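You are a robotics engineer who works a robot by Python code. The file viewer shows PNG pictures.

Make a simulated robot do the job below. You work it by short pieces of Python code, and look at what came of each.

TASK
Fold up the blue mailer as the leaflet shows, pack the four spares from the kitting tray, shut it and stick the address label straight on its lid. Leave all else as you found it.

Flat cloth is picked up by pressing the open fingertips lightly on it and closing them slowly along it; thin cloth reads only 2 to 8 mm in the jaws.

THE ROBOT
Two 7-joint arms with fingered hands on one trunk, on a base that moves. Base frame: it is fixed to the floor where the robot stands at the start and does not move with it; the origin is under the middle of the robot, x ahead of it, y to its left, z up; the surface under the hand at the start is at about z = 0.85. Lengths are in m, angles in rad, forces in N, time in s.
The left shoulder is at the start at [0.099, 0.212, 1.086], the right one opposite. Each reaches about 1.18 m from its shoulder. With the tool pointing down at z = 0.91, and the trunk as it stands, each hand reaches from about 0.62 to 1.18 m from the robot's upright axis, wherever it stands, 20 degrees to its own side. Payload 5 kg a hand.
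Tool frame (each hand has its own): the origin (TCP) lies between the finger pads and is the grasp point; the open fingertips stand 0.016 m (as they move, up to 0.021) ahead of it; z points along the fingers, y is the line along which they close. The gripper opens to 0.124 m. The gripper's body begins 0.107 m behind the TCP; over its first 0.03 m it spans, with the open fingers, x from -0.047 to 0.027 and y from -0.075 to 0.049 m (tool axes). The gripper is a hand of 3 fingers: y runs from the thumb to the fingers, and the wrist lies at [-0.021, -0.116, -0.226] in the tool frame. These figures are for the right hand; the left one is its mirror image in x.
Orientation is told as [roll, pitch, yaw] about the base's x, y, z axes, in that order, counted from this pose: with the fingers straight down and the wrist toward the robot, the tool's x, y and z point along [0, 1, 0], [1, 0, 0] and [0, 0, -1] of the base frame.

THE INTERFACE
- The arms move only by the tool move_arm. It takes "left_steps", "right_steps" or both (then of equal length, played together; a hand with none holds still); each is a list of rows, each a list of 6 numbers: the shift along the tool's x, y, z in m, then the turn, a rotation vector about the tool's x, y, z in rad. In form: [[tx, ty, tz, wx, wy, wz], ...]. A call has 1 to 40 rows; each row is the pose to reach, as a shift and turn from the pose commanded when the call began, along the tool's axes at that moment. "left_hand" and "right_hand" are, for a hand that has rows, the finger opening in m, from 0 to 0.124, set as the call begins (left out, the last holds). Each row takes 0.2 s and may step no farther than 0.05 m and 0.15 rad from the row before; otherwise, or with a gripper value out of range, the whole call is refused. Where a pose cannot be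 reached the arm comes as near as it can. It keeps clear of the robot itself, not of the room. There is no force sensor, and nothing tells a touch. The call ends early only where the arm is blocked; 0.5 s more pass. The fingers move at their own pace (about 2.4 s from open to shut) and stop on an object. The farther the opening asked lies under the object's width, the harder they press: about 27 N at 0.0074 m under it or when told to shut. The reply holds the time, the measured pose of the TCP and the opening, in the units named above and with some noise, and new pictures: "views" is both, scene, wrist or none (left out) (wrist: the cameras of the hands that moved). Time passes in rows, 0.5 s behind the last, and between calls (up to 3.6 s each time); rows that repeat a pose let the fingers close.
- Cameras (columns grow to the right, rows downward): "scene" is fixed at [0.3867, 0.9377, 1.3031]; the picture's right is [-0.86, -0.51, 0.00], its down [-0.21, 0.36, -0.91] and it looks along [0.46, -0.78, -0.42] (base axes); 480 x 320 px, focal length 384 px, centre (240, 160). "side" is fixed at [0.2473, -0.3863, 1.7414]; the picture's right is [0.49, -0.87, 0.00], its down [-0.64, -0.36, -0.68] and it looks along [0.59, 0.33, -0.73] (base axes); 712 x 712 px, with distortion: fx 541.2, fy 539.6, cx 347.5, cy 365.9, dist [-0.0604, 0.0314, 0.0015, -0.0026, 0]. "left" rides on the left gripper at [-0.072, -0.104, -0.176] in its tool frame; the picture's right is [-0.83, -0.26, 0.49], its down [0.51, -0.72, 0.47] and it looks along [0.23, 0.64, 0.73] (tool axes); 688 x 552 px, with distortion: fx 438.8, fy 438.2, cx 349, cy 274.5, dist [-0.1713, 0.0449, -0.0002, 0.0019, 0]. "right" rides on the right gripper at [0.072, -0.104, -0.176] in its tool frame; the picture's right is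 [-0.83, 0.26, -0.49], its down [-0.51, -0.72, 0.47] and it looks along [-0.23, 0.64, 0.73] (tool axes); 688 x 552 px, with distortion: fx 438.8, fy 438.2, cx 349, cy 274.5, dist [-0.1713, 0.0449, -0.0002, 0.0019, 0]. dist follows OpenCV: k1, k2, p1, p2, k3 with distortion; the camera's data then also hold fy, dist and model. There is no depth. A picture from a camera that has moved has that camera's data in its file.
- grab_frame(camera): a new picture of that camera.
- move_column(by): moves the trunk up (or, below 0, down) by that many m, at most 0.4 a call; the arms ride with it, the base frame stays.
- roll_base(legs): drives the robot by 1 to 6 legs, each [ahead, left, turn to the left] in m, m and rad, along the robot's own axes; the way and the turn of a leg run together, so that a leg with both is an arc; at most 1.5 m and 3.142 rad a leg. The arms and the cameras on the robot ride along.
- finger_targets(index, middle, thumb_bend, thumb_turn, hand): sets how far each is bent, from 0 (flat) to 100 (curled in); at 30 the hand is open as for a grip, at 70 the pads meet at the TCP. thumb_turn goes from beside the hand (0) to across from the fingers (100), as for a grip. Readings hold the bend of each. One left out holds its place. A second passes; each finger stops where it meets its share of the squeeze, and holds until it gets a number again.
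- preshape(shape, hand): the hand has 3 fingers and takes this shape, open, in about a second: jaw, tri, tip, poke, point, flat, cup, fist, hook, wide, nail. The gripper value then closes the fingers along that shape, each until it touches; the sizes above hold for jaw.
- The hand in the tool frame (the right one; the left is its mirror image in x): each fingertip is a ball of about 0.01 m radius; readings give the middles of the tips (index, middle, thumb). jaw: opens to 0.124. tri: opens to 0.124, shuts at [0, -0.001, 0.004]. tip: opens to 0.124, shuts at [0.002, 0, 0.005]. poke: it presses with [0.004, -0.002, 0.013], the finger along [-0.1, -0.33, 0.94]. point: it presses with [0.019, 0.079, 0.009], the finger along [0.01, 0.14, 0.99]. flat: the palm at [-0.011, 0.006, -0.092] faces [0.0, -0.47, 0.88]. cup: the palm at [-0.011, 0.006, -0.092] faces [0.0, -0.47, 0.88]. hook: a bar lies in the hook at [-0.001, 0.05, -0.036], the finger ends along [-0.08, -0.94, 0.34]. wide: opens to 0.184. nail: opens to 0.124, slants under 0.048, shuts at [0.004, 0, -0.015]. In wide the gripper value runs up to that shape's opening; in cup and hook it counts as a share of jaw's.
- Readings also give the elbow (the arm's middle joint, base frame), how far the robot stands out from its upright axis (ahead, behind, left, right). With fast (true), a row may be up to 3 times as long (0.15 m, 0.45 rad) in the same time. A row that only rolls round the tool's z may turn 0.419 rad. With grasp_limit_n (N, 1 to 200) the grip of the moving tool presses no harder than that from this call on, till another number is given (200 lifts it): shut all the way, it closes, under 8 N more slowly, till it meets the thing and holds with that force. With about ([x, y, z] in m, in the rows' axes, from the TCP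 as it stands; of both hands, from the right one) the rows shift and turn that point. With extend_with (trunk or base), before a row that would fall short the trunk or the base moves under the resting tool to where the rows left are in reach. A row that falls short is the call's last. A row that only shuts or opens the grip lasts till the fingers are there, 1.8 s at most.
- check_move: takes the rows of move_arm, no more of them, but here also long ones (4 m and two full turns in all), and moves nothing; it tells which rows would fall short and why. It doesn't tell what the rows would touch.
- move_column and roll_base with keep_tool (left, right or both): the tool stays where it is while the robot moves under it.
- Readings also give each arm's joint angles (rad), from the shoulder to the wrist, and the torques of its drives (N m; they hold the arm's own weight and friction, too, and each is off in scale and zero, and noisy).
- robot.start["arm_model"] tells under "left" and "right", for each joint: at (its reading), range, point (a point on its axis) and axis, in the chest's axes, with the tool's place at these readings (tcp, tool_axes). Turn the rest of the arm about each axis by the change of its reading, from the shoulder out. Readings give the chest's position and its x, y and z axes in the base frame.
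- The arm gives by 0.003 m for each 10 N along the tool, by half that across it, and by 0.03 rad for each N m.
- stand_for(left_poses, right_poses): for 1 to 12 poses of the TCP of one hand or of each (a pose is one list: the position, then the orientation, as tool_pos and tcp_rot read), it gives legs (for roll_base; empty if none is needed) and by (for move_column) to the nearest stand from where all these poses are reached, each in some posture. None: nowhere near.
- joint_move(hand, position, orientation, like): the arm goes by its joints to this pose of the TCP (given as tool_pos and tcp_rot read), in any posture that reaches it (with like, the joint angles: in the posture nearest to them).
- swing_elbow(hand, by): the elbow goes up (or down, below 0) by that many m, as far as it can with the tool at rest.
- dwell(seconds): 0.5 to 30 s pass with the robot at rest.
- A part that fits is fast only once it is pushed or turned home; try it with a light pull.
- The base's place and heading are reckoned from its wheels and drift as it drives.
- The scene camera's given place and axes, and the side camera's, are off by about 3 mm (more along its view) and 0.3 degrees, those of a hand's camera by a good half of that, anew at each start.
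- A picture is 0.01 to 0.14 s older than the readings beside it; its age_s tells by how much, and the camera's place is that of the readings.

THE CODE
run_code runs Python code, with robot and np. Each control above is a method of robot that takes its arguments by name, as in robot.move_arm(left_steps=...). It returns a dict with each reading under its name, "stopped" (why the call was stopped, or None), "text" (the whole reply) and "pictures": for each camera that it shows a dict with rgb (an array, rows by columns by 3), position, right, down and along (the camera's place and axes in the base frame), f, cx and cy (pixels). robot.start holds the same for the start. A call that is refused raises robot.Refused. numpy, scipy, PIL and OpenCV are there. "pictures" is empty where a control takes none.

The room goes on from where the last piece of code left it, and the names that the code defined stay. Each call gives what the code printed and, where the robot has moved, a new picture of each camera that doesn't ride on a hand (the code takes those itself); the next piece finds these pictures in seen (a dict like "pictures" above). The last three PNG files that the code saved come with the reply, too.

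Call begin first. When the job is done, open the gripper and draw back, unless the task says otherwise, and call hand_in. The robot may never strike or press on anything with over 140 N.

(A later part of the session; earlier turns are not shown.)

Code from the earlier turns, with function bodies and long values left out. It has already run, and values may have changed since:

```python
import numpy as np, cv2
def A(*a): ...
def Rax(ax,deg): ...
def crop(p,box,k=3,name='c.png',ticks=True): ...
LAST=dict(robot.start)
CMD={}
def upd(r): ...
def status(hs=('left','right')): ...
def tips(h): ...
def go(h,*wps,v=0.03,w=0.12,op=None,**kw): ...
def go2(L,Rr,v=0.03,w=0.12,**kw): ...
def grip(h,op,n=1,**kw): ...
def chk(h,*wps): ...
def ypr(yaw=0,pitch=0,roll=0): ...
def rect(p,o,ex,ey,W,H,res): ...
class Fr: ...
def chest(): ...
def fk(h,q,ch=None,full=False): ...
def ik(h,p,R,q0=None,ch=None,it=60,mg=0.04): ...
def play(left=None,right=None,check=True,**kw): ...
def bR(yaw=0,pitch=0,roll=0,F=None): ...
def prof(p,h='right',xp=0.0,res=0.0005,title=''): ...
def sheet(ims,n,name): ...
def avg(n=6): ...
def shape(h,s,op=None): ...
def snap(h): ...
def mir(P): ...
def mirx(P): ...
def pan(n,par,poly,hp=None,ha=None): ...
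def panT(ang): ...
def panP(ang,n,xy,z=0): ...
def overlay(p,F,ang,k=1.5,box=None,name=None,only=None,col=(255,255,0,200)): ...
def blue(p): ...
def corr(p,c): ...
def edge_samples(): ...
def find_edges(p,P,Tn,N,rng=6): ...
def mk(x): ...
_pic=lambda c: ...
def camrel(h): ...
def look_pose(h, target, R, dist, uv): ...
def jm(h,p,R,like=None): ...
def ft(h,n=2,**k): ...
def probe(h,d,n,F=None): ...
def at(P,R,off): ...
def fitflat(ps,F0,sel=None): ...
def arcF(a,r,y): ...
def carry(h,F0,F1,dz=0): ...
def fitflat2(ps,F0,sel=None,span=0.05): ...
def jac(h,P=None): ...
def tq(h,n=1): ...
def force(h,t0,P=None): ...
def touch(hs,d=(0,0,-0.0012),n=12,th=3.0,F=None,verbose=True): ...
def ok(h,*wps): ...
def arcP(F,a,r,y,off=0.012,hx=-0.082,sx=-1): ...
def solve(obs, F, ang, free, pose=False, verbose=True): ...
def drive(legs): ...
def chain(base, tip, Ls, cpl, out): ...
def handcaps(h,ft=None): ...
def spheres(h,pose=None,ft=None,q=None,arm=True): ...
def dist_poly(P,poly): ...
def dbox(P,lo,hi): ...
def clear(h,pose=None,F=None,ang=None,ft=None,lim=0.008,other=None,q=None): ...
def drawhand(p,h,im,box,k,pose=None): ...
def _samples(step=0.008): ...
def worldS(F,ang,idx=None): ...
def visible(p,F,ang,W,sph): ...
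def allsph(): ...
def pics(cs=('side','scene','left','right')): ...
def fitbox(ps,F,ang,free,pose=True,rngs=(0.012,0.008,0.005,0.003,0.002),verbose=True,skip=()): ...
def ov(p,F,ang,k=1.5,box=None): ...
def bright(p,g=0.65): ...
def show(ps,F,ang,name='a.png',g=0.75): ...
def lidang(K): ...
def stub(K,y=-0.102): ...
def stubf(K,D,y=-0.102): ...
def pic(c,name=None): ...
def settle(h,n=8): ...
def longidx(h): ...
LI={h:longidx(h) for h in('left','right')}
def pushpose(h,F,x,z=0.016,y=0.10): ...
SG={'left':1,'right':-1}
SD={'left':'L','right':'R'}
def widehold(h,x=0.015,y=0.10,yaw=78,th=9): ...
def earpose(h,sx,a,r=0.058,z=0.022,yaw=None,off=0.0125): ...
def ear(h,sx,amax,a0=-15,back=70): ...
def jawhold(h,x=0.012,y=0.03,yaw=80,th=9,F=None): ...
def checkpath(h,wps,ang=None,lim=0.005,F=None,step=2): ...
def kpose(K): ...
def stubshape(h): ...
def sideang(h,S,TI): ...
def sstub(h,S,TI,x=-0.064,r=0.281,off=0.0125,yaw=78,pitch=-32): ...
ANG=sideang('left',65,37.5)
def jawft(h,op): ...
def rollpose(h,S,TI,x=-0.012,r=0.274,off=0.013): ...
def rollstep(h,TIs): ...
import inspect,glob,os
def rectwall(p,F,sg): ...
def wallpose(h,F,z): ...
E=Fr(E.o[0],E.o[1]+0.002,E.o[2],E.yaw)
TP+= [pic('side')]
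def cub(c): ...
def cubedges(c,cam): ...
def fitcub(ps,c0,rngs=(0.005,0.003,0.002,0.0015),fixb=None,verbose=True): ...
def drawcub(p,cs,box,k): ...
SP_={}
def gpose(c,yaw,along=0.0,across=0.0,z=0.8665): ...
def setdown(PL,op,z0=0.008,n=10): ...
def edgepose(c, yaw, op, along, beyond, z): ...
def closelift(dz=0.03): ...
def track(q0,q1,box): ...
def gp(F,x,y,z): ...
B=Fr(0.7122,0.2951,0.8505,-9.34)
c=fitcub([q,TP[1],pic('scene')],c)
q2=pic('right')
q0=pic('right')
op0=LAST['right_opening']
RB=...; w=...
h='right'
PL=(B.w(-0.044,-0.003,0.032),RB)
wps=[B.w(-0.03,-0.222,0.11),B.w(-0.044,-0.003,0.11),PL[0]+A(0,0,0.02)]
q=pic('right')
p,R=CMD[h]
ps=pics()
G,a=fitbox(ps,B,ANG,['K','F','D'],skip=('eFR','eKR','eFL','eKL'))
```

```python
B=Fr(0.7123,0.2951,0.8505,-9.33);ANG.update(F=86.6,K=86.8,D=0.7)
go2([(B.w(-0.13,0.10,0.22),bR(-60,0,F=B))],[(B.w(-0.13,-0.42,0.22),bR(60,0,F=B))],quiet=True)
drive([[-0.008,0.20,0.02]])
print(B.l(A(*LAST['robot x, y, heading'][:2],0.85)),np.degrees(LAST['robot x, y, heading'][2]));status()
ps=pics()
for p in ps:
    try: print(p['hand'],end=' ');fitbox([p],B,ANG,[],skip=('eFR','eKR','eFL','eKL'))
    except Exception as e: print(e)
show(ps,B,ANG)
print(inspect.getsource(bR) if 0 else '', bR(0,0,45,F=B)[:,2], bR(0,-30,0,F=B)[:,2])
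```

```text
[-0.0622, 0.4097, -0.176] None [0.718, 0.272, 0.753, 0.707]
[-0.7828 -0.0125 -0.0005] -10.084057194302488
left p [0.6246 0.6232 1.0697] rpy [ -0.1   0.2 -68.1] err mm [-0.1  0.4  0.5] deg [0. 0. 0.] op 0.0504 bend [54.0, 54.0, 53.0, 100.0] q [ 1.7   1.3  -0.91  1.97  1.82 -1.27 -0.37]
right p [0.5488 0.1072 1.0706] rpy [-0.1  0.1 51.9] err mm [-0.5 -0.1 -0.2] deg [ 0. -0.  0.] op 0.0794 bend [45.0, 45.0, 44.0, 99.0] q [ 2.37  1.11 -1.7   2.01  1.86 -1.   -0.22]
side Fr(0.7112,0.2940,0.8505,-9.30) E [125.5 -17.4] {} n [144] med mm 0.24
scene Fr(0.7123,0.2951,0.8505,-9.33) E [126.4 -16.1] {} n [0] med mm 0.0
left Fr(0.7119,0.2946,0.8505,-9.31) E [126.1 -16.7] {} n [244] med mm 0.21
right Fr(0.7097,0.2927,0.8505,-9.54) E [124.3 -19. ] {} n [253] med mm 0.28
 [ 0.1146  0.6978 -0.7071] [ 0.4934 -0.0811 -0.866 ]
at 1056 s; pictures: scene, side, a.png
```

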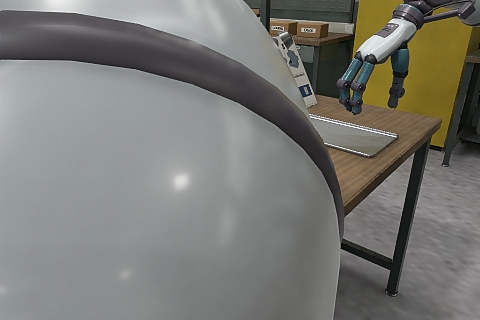

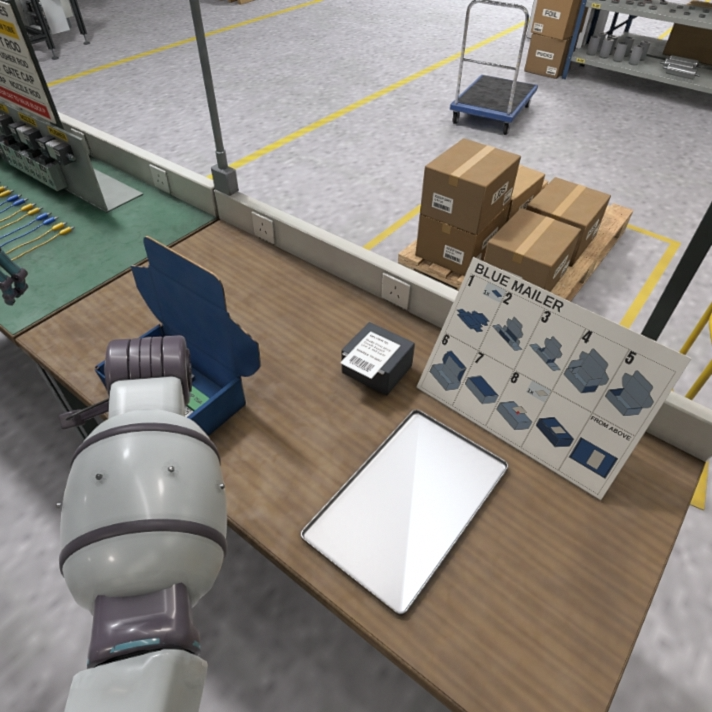

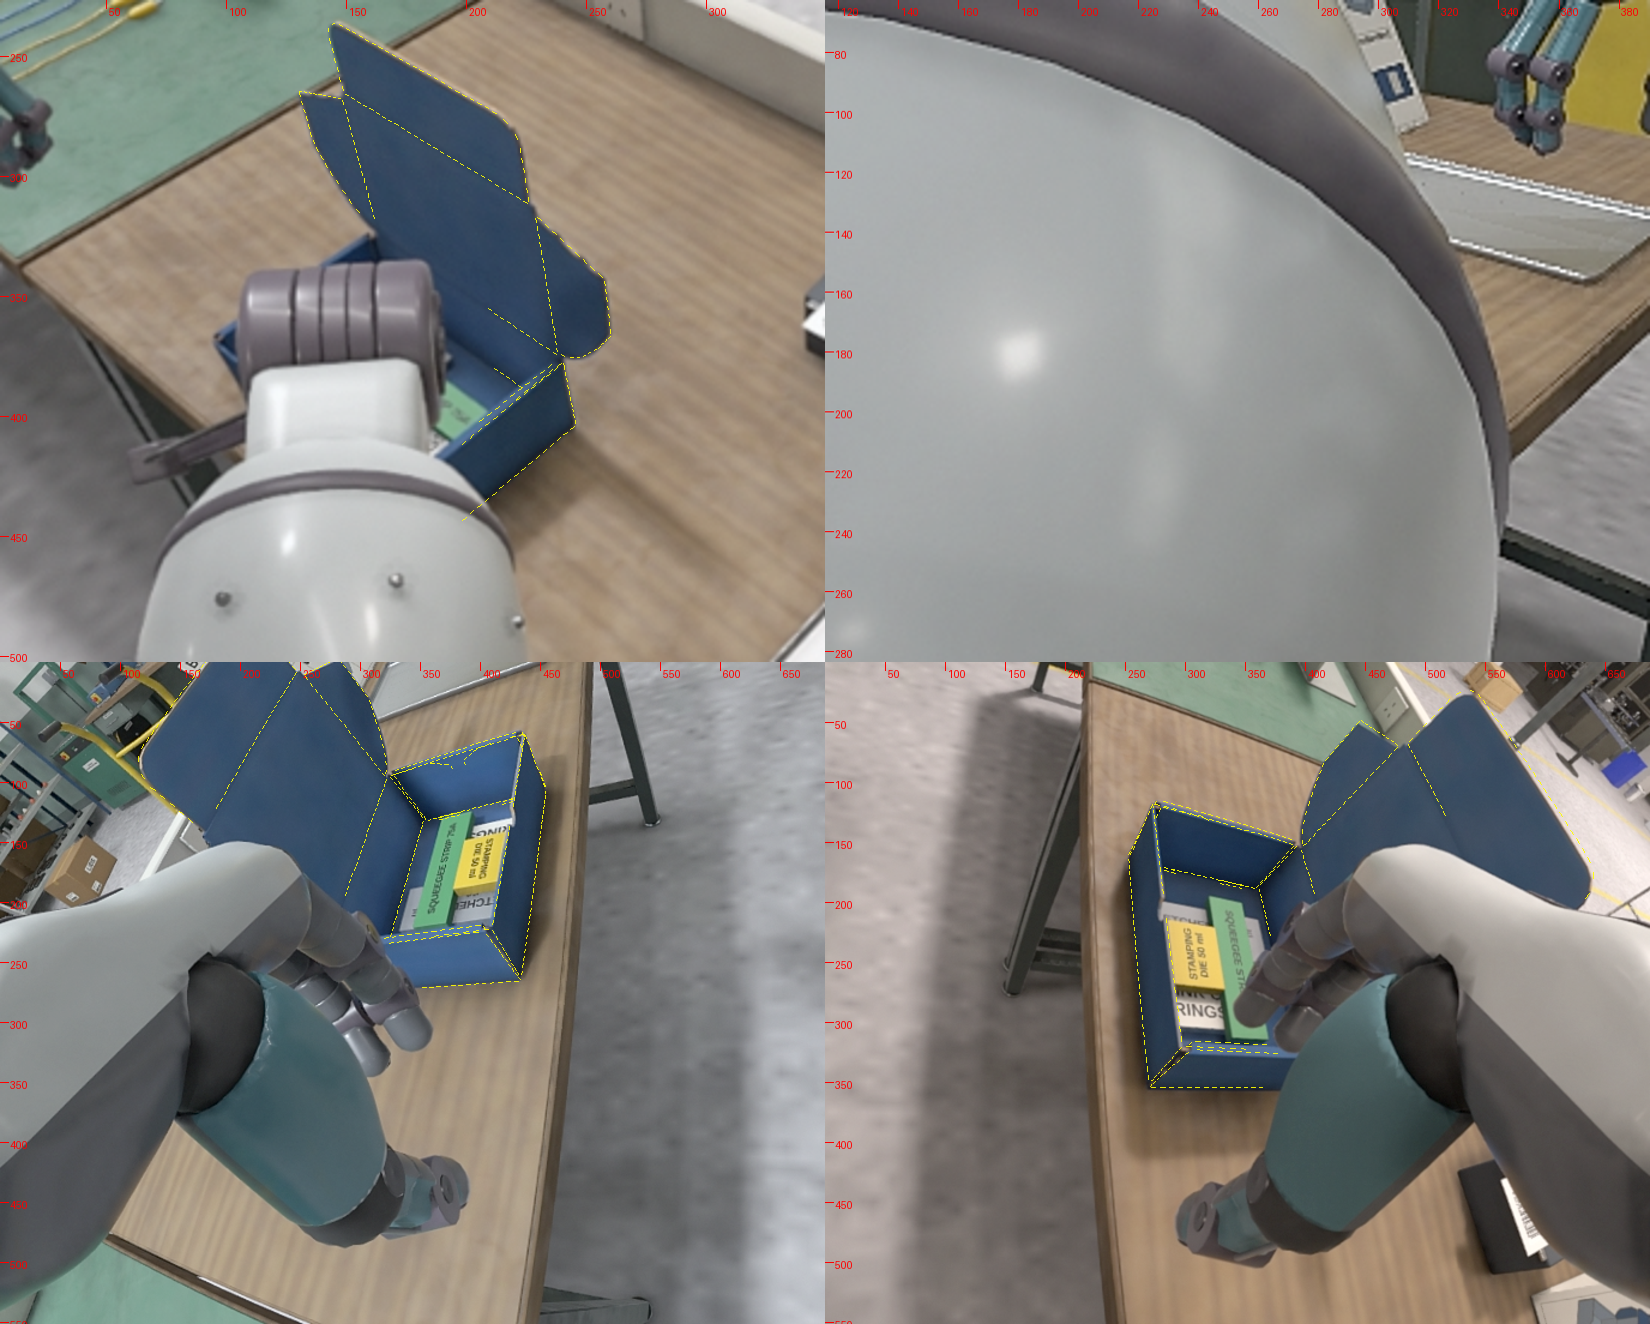

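```python
B=Fr(0.7110,0.2938,0.8505,-9.38)
G,a=fitbox(ps,B,ANG,['K','F','D','U','wL','wR'],skip=('eFR','eKR','eFL','eKL'));print(LI)
def lidtilt(ang): return ang['K']+ang['D']+ang['U']-90
def toppinch(h,y,roll=0,s=0.341,ang=None,dz=0):
    ang=ang or ANG;R_=B.R@Rax([0,1,0],-lidtilt(ang))@B.R.T@bR(0,0,-SG[h]*roll,F=B)
    return at(B.w(panP(ang,'U',(s,y),-0.00125)+A(0,0,dz)),R_,A(0,0,0.0045))
def wingpose(h,w,s=0.268,r=0.054,off=0.0128,yaw=82,pitch=-15,ang=None):
    ang=dict(ang or ANG,**{'w'+SD[h]:w})
    return at(B.w(panP(ang,'w'+SD[h],(s,SG[h]*(0.1185+r)),-off)),bR(-SG[h]*yaw,pitch,F=B),LI[h])
for h in ('right','left'):
    for roll in (0,15,30):
        w=toppinch(h,-SG[h]*0.04,roll);w2=toppinch(h,-SG[h]*0.04,roll,dz=0.09)
        print(h,roll,(B.l(w[0])*1000).round(0),ok(h,w2,w)[:120],'|',clear(h,w,B,ANG,ft=jawft(h,0.004)))
for h in ('left','right'):
    for wv in (-15,45,90,130): w=wingpose(h,wv);print(h,wv,(B.l(w[0])*1000).round(0),ok(h,w)[:120])
```

```text
Fr(0.7113,0.2937,0.8505,-9.34) E [125.7 -17.7] {'K': 87.8, 'F': 86.3, 'D': -1.3, 'U': 2.5, 'wL': 0.6, 'wR': 0.2} n [144, 0, 246, 250] med mm 0.34
{'left': array([-0.0171,  0.1219, -0.0342]), 'right': array([ 0.0163,  0.1191, -0.0304])}
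right 0 [ 96.  40. 265.] OK | U:i2 7,i3 1,m3 1,t3 -0
right 15 [ 96.  39. 265.] OK | D:m3 6 | U:i2 7,i3 1,m3 1,t3 -0
right 30 [ 96.  38. 265.] OK | D:m3 3 | U:i2 7,i3 1,m3 1,t3 -0
left 0 [ 96. -40. 265.] OK | U:i2 7,i3 1,m3 1,t3 -0
left 15 [ 96. -39. 265.] OK | D:m3 6 | U:i2 7,i3 1,m3 1,t3 -0
left 30 [ 96. -38. 265.] OK | D:m3 3 | U:i2 7,i3 1,m3 1,t3 -0
left -15 [119. 278. 122.] OK
left 45 [ 64. 276. 124.] OK
left 90 [ 39. 242. 126.] OK
left 130 [ 43. 204. 125.] OK
right -15 [ 119. -276.  126.] OK
right 45 [  63. -274.  129.] OK
right 90 [  38. -240.  130.] OK
right 130 [  43. -202.  130.] OK
at 1056 s; pictures: scene, side
```

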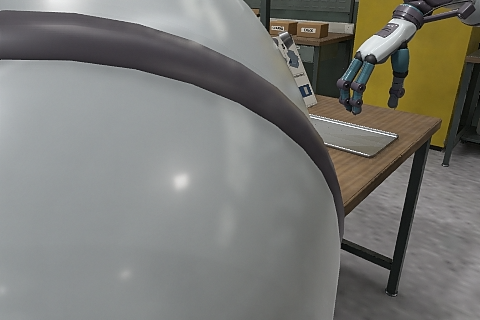

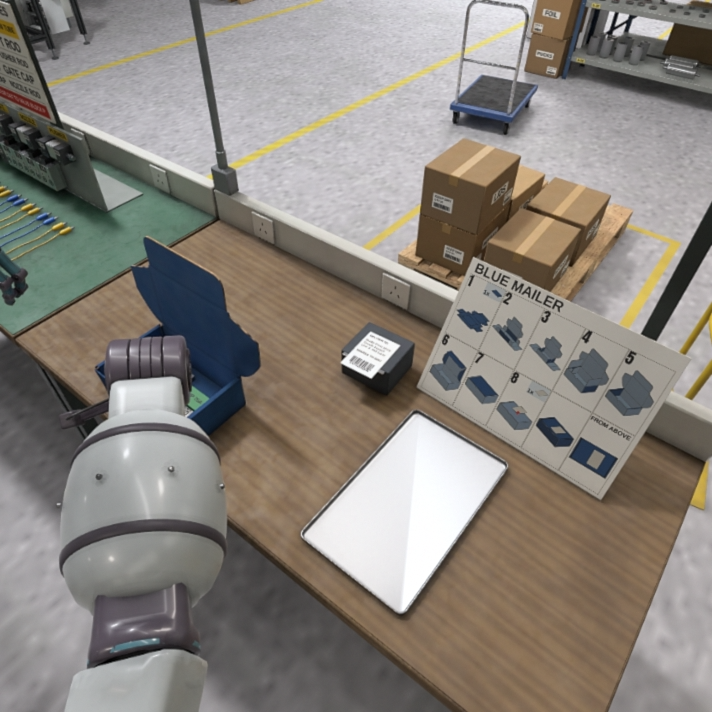

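```python
B=G;ANG.update(F=86.4,K=87.3,D=-0.6,U=2.0,wL=0.5,wR=0.2)
def holdtop(h,y=0.055):
    w=toppinch(h,-SG[h]*y,10,s=0.338);up=(w[0]+A(0,0,0.10),w[1]);pre=(B.w(-0.04,SG[h]*0.10,0.36),bR(-SG[h]*20,0,F=B))
    grip(h,0.05,quiet=True);settle(h)
    checkpath(h,[pre,up,w]);go(h,pre,up,quiet=True);go(h,w,v=0.02,quiet=True)
    grip(h,0.0,n=2,grasp_limit_n=25,quiet=True);upd(robot.dwell(seconds=1.5));print(h,LAST[h+'_opening'],(B.l(tips(h))*1000).round(1).tolist())
go('left',(B.w(-0.03,0.30,0.16),bR(-82,-15,F=B)),quiet=True)
LI['left']=longidx('left')
holdtop('right')
h='left';w0=wingpose(h,-18);wps=[(w0[0]+B.R@A(0,0.06,0),w0[1]),w0]
checkpath(h,wps);o=spheres('right')
for wv in (-18,0,20,45,70,90,110,132): print(wv,clear(h,wingpose(h,wv),B,dict(ANG,wL=max(wv,0)),other=o,lim=0.012),'||',clear('right',None,B,dict(ANG,wL=max(wv,0))))
go(h,*wps,v=0.02,quiet=True)
ps=pics();G,a=fitbox(ps,B,ANG,['K','D','U','wL','wR'],skip=('eFR','eKR','eFL','eKL'));show(ps,G,a)
```

```text
left [[-0.0143, 0.1031, -0.0144], [0.0129, -0.004, -0.0568], [-0.0079, -0.0041, -0.0496]] [10.0, 93.0, 100.0, 100.0]
right 0.0001 [[103.0, 68.7, 256.4], [105.0, 41.4, 252.1], [86.2, 59.6, 255.5]]
-18  || D:i3 3,m3 1,t3 4 | U:i2 3,i3 -4,m3 -2,t3 -1
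0 wL:i2 -2,i3 -2 || D:i3 3,m3 1,t3 4 | U:i2 3,i3 -4,m3 -2,t3 -1
20 wL:i2 -0,i3 -5 || D:i3 3,m3 1,t3 4 | U:i2 3,i3 -4,m3 -2,t3 -1
45 wL:i2 1,i3 -9 || D:i3 3,m3 1,t3 4 | U:i2 3,i3 -4,m3 -2,t3 -1
70 wL:i2 3,i3 -10 || D:i3 3,m3 1,t3 4 | U:i2 3,i3 -4,m3 -2,t3 -1
90 wL:i2 4,i3 -10 || D:i3 3,m3 1,t3 4 | U:i2 3,i3 -4,m3 -2,t3 -1
110 wL:i2 5,i3 -11 || D:i3 3,m3 1,t3 4 | U:i2 3,i3 -4,m3 -2,t3 -1
132 wL:i2 6,i3 -8 || D:i3 3,m3 1,t3 4 | U:i2 3,i3 -4,m3 -2,t3 -1
Fr(0.7128,0.2944,0.8505,-8.79) E [127.  -16.7] {'K': 88.7, 'D': -2.1, 'U': 2.2, 'wL': -0.3, 'wR': 0.8} n [212, 269, 280, 129] med mm 0.51
at 1082 s; pictures: scene, side, a.png
```

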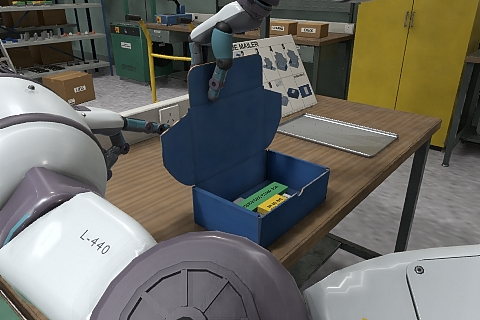

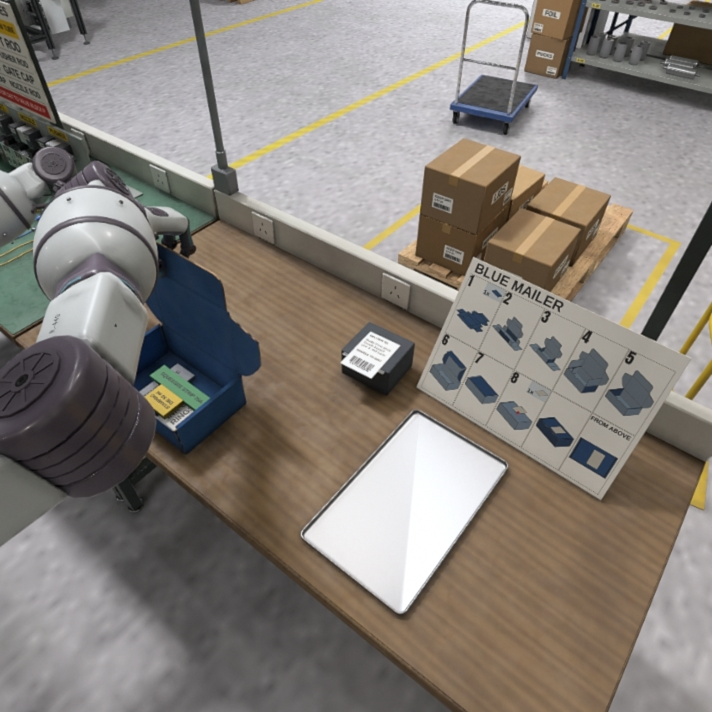

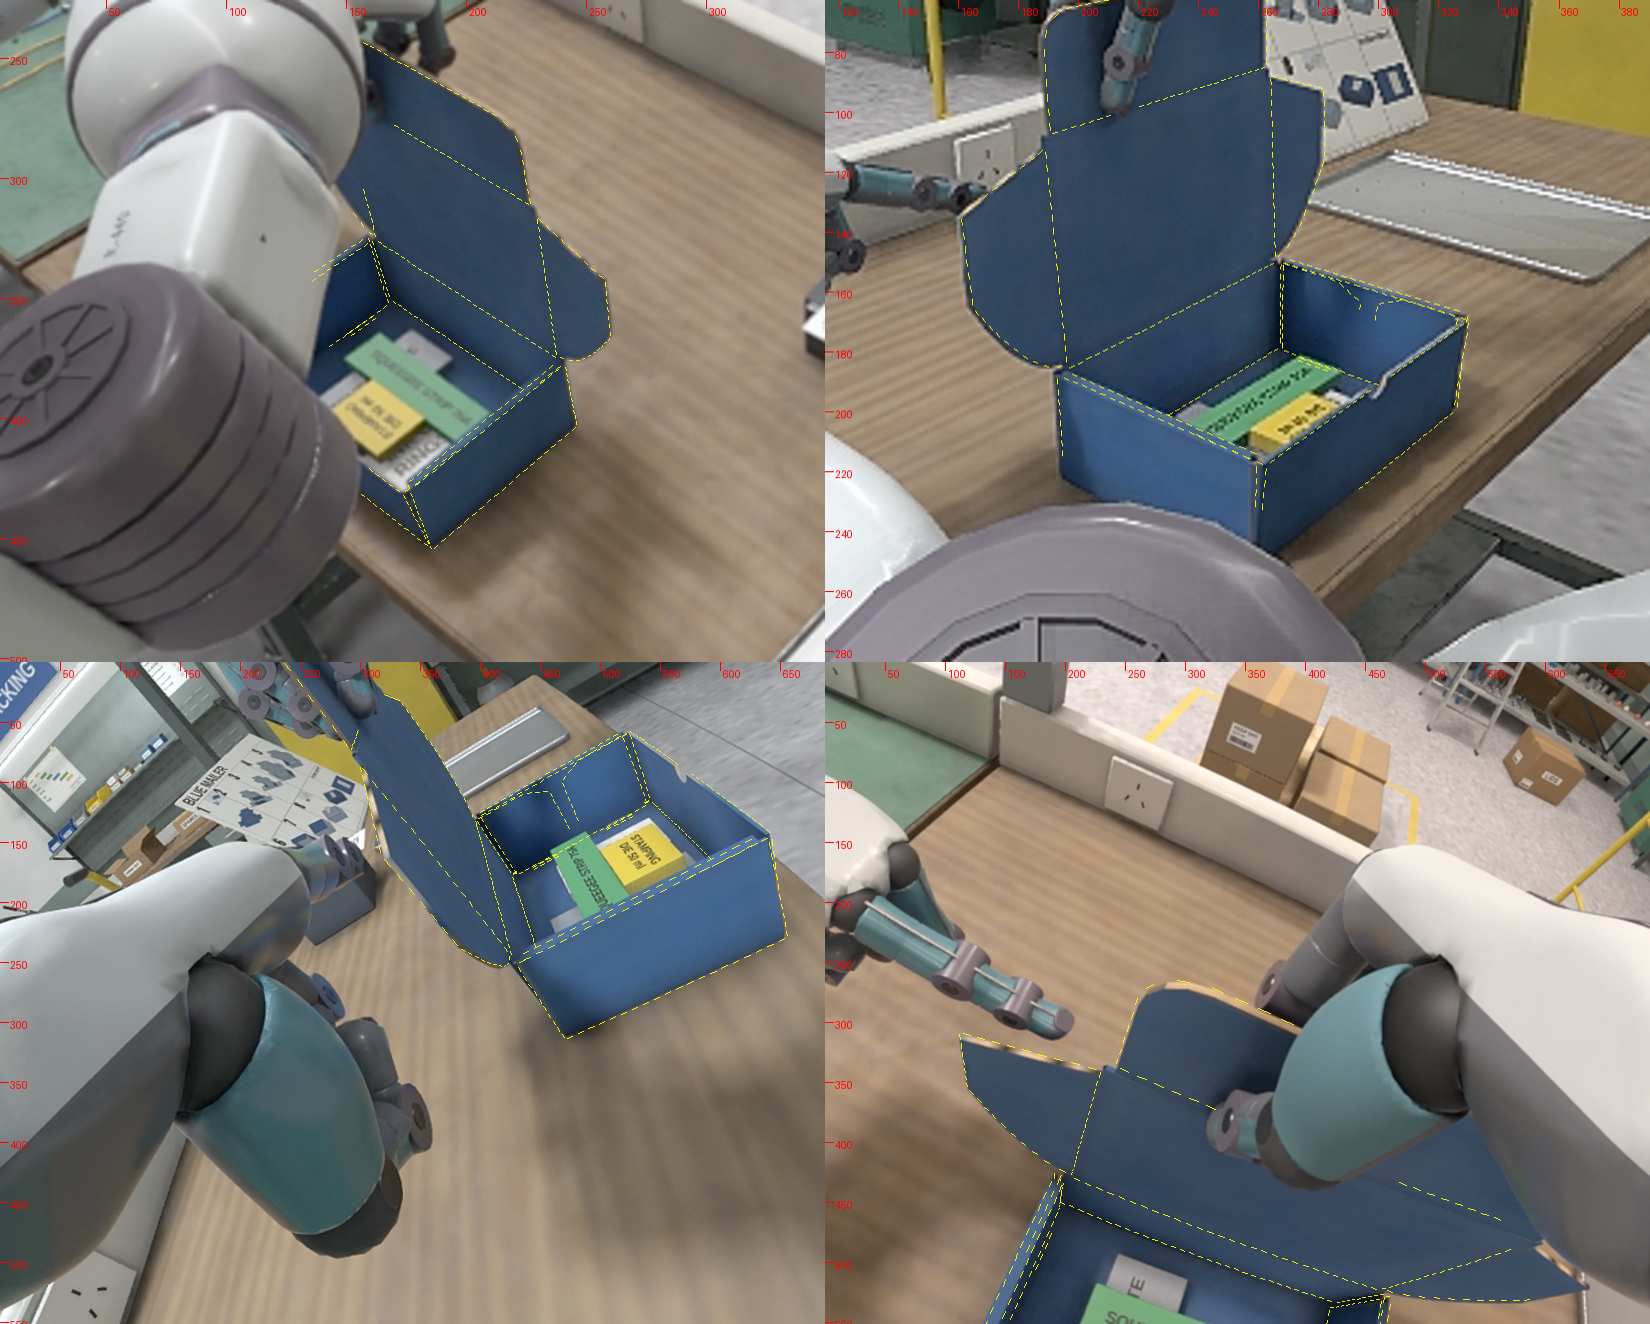

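```python
h='left';settle(h);LI[h]=np.array(LAST['left_fingertips'][0]);print(LI[h],LAST['left_bend'])
B=G;ANG.update(K=a['K'],D=a['D'],U=a['U'])
o=spheres('right')
for wv in (-18,0,20,45,70,90,110,132): print(wv,clear(h,wingpose(h,wv),B,dict(ANG,wL=max(wv,0)),other=o,lim=0.012))
go(h,wingpose(h,-15),v=0.01,quiet=True)
play(left=[wingpose(h,wv) for wv in list(np.arange(-10,71,5.))],quiet=True)
ps=pics();G,a=fitbox(ps,B,dict(ANG,wL=68),['K','D','U','wL'],skip=('eFR','eKR','eFL','eKL'));show(ps,G,a)
```

```text
[-0.0161  0.1209 -0.0319] [0.0, 93.0, 100.0, 100.0]
-18 
0 wL:i2 -2,i3 -1
20 wL:i2 4,i3 1
45 wL:i2 10,i3 1
70 wL:i3 1
90 wL:i3 1
110 wL:i3 1
132 wL:i3 1
Fr(0.7084,0.2903,0.8505,-6.44) E [123.4 -21.6] {'K': 88.8, 'D': -4.6, 'U': 3.1, 'wL': 58.3} n [214, 326, 308, 114] med mm 0.5
at 1087 s; pictures: scene, side, a.png
```

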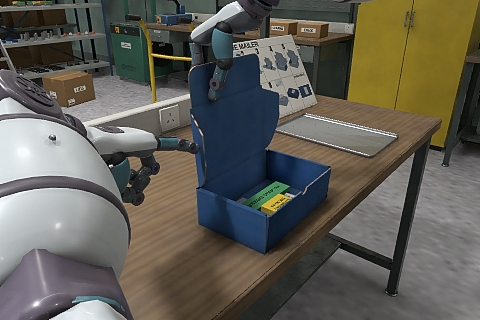

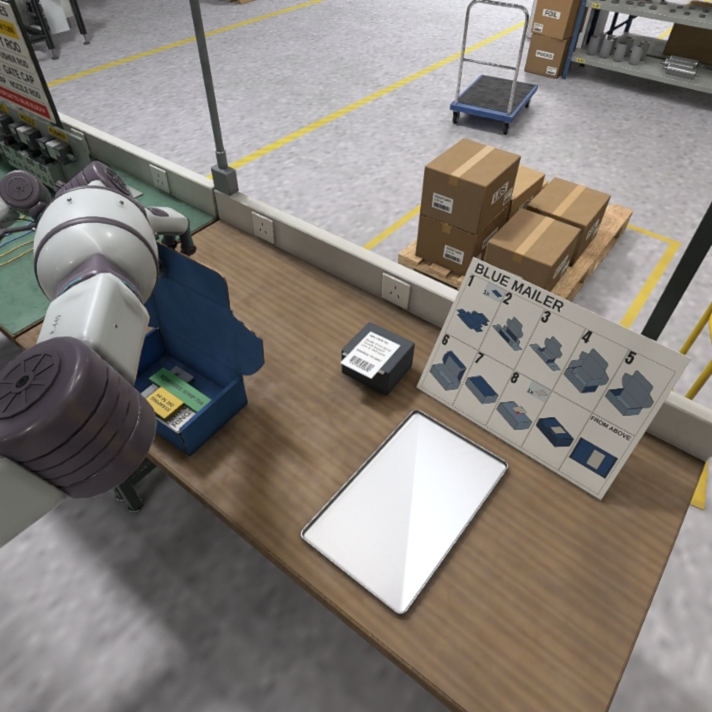

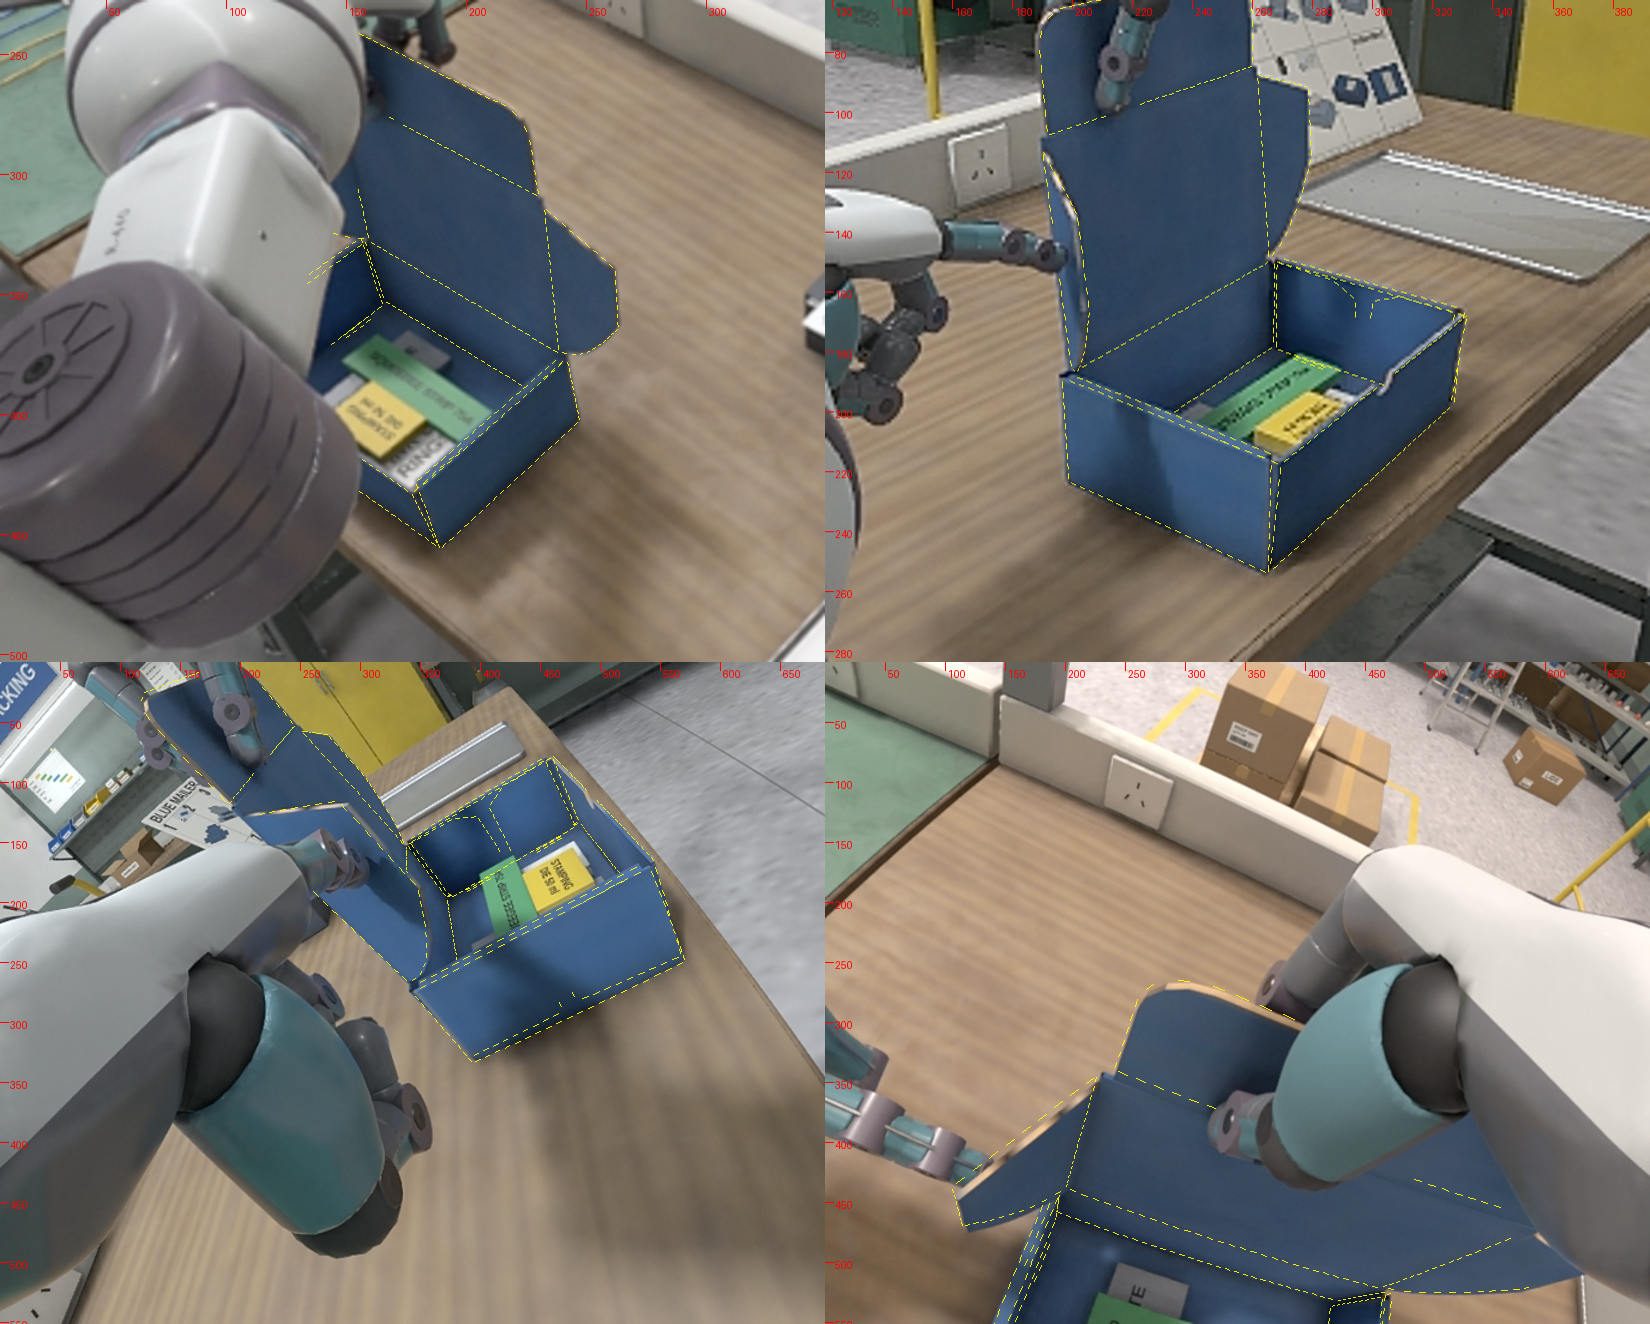

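```python
h='left';B=G;ANG.update(K=a['K'],D=a['D'],U=a['U'])
touch(['right'],d=(0,0,-0.001),n=6,th=4.5,F=B)
play(left=[wingpose(h,wv) for wv in list(np.arange(62,113,5.))],quiet=True)
ps=pics();G,a=fitbox(ps,B,dict(ANG,wL=106),['K','D','U','wL'],skip=('eFR','eKR','eFL','eKL'));show(ps,G,a)
```

```text
right cmd [101.9  53.  260. ] lag -0.3 f 2.5 | 
right cmd [101.9  53.  259. ] lag 0.7 f 3.0 | 
right cmd [101.9  53.  258. ] lag 1.3 f 5.0 | 
right touch tips [[106.9, 63.2, 255.4], [108.1, 40.7, 252.6], [90.6, 55.9, 256.4]]
Fr(0.7086,0.2903,0.8505,-6.52) E [123.6 -21.4] {'K': 87.9, 'D': -3.6, 'U': 3.9, 'wL': 103.0} n [222, 313, 276, 124] med mm 0.51
at 1094 s; pictures: scene, side, a.png
```

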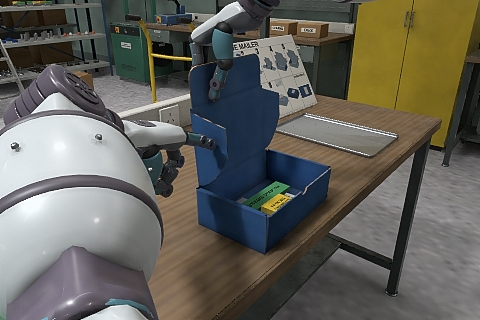

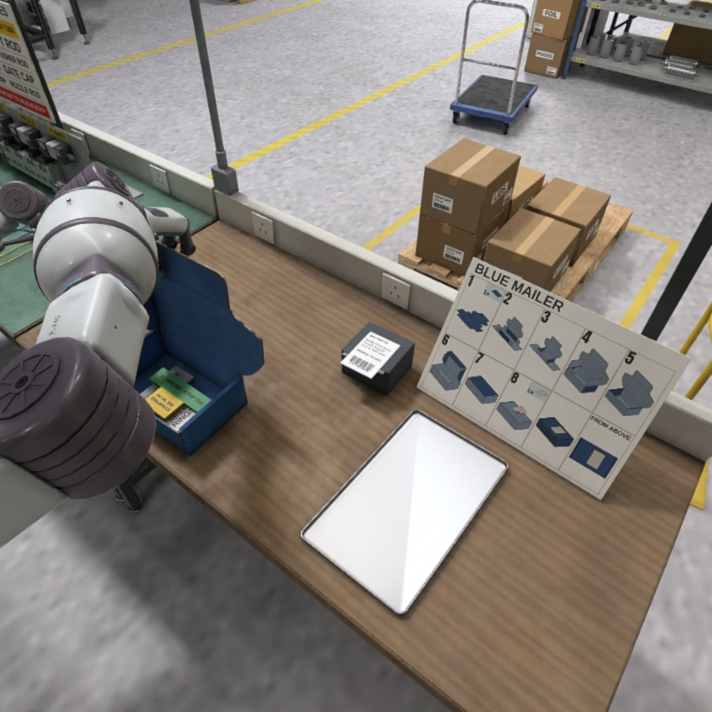

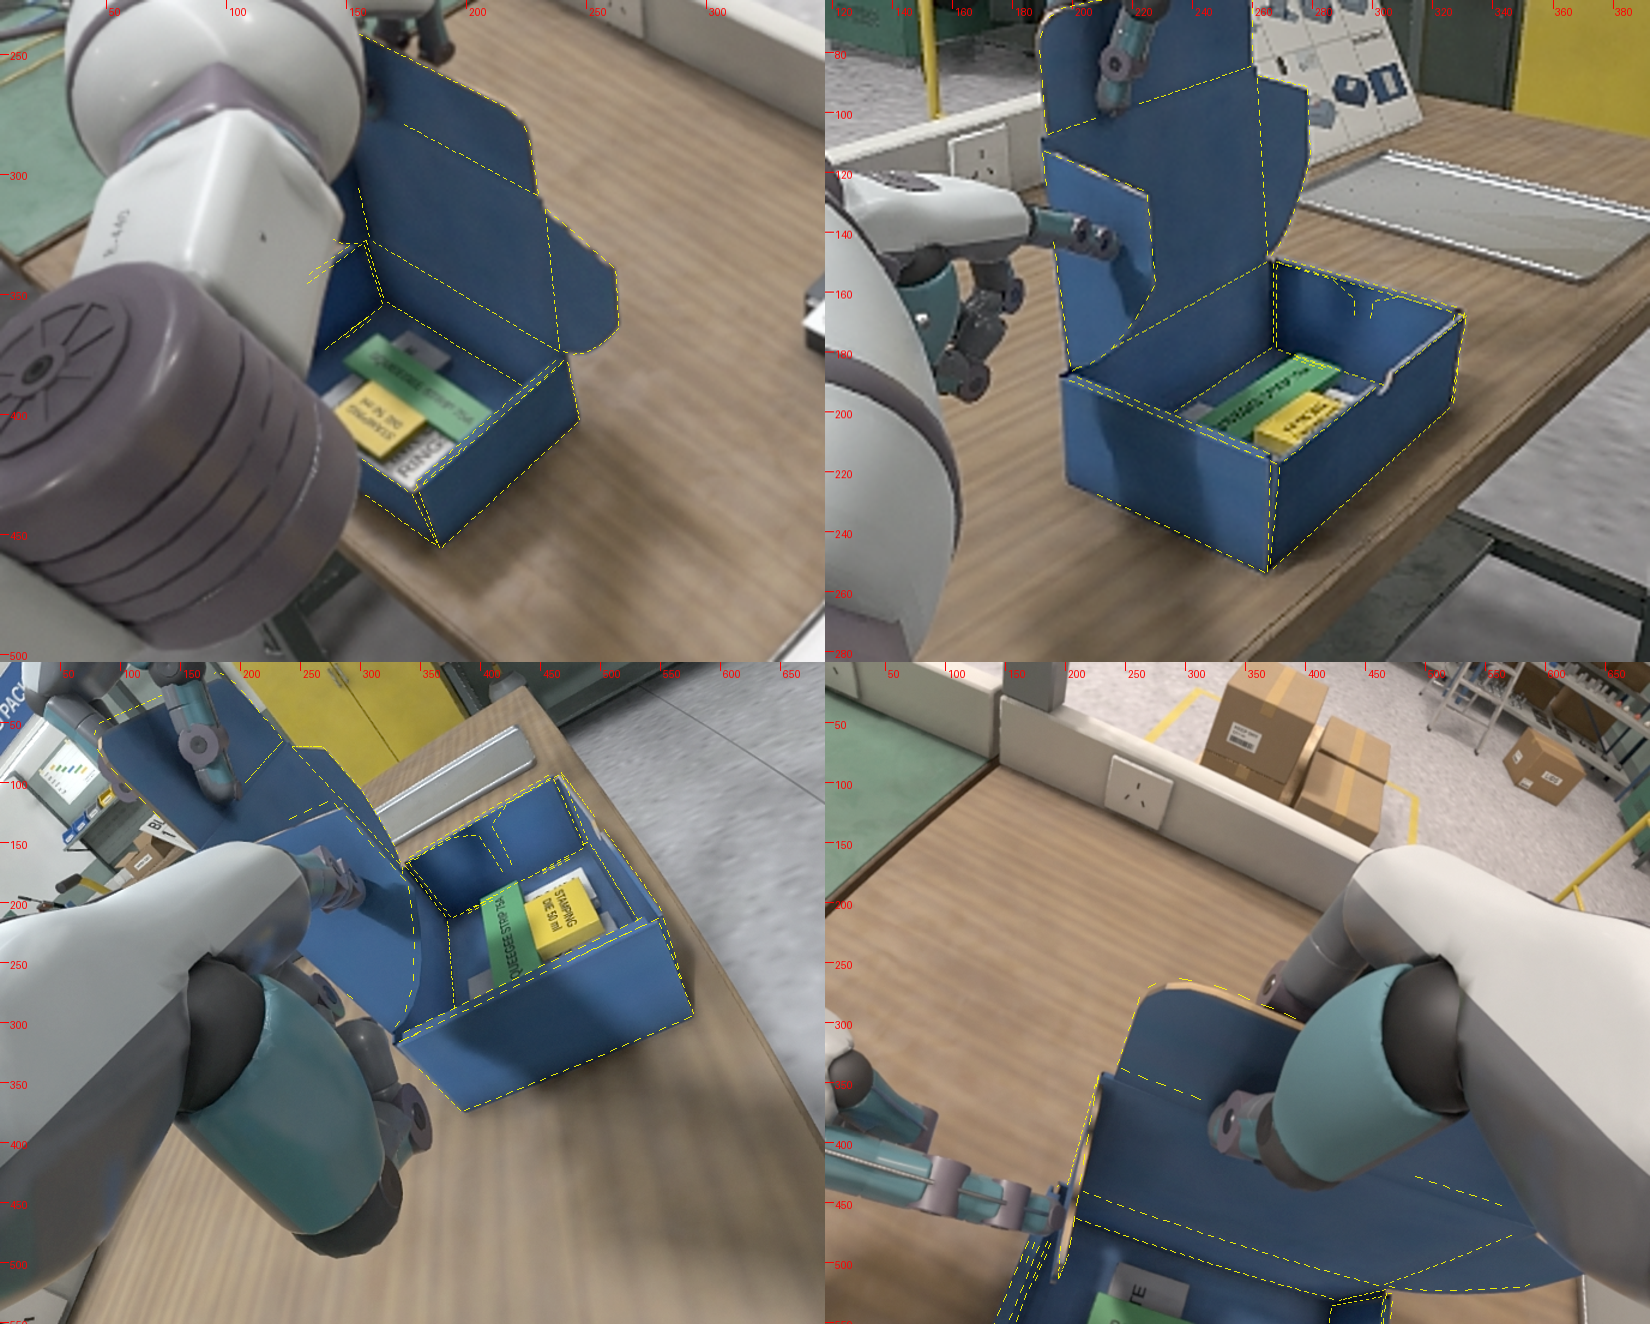

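```python
SK4=('eFR','eKR','eFL','eKL')
def wingbend(h,w_from,w_to,guess=None):
    nm='w'+SD[h]
    play(**{h:[wingpose(h,wv) for wv in list(np.arange(w_from,w_to,5.))+[w_to,w_to]]},quiet=True)
    ps=pics();G,a=fitbox(ps,B,dict(ANG,**{nm:w_to-8}),['K','D','U',nm],skip=SK4)
    play(**{h:[wingpose(h,wv) for wv in np.arange(w_to-5,64,-5.)]},quiet=True)
    ps=pics();G,a=fitbox(ps,B,dict(ANG,**{nm:guess or w_to-45}),['K','D','U',nm],skip=SK4,rngs=(0.018,0.012,0.008,0.005,0.003,0.002));show(ps,G,a)
    return G,a
B=G;ANG.update(K=a['K'],D=a['D'],U=a['U'])
G,a=wingbend('left',117,135)
```

```text
Fr(0.7084,0.2896,0.8505,-6.37) E [123.5 -22.3] {'K': 89.2, 'D': -5.3, 'U': 3.7, 'wL': 130.0} n [224, 299, 285, 102] med mm 0.49
Fr(0.7085,0.2903,0.8505,-6.48) E [123.5 -21.5] {'K': 88.6, 'D': -4.4, 'U': 3.7, 'wL': 90.9} n [221, 325, 288, 137] med mm 0.49
at 1100 s; pictures: scene, side, a.png
```

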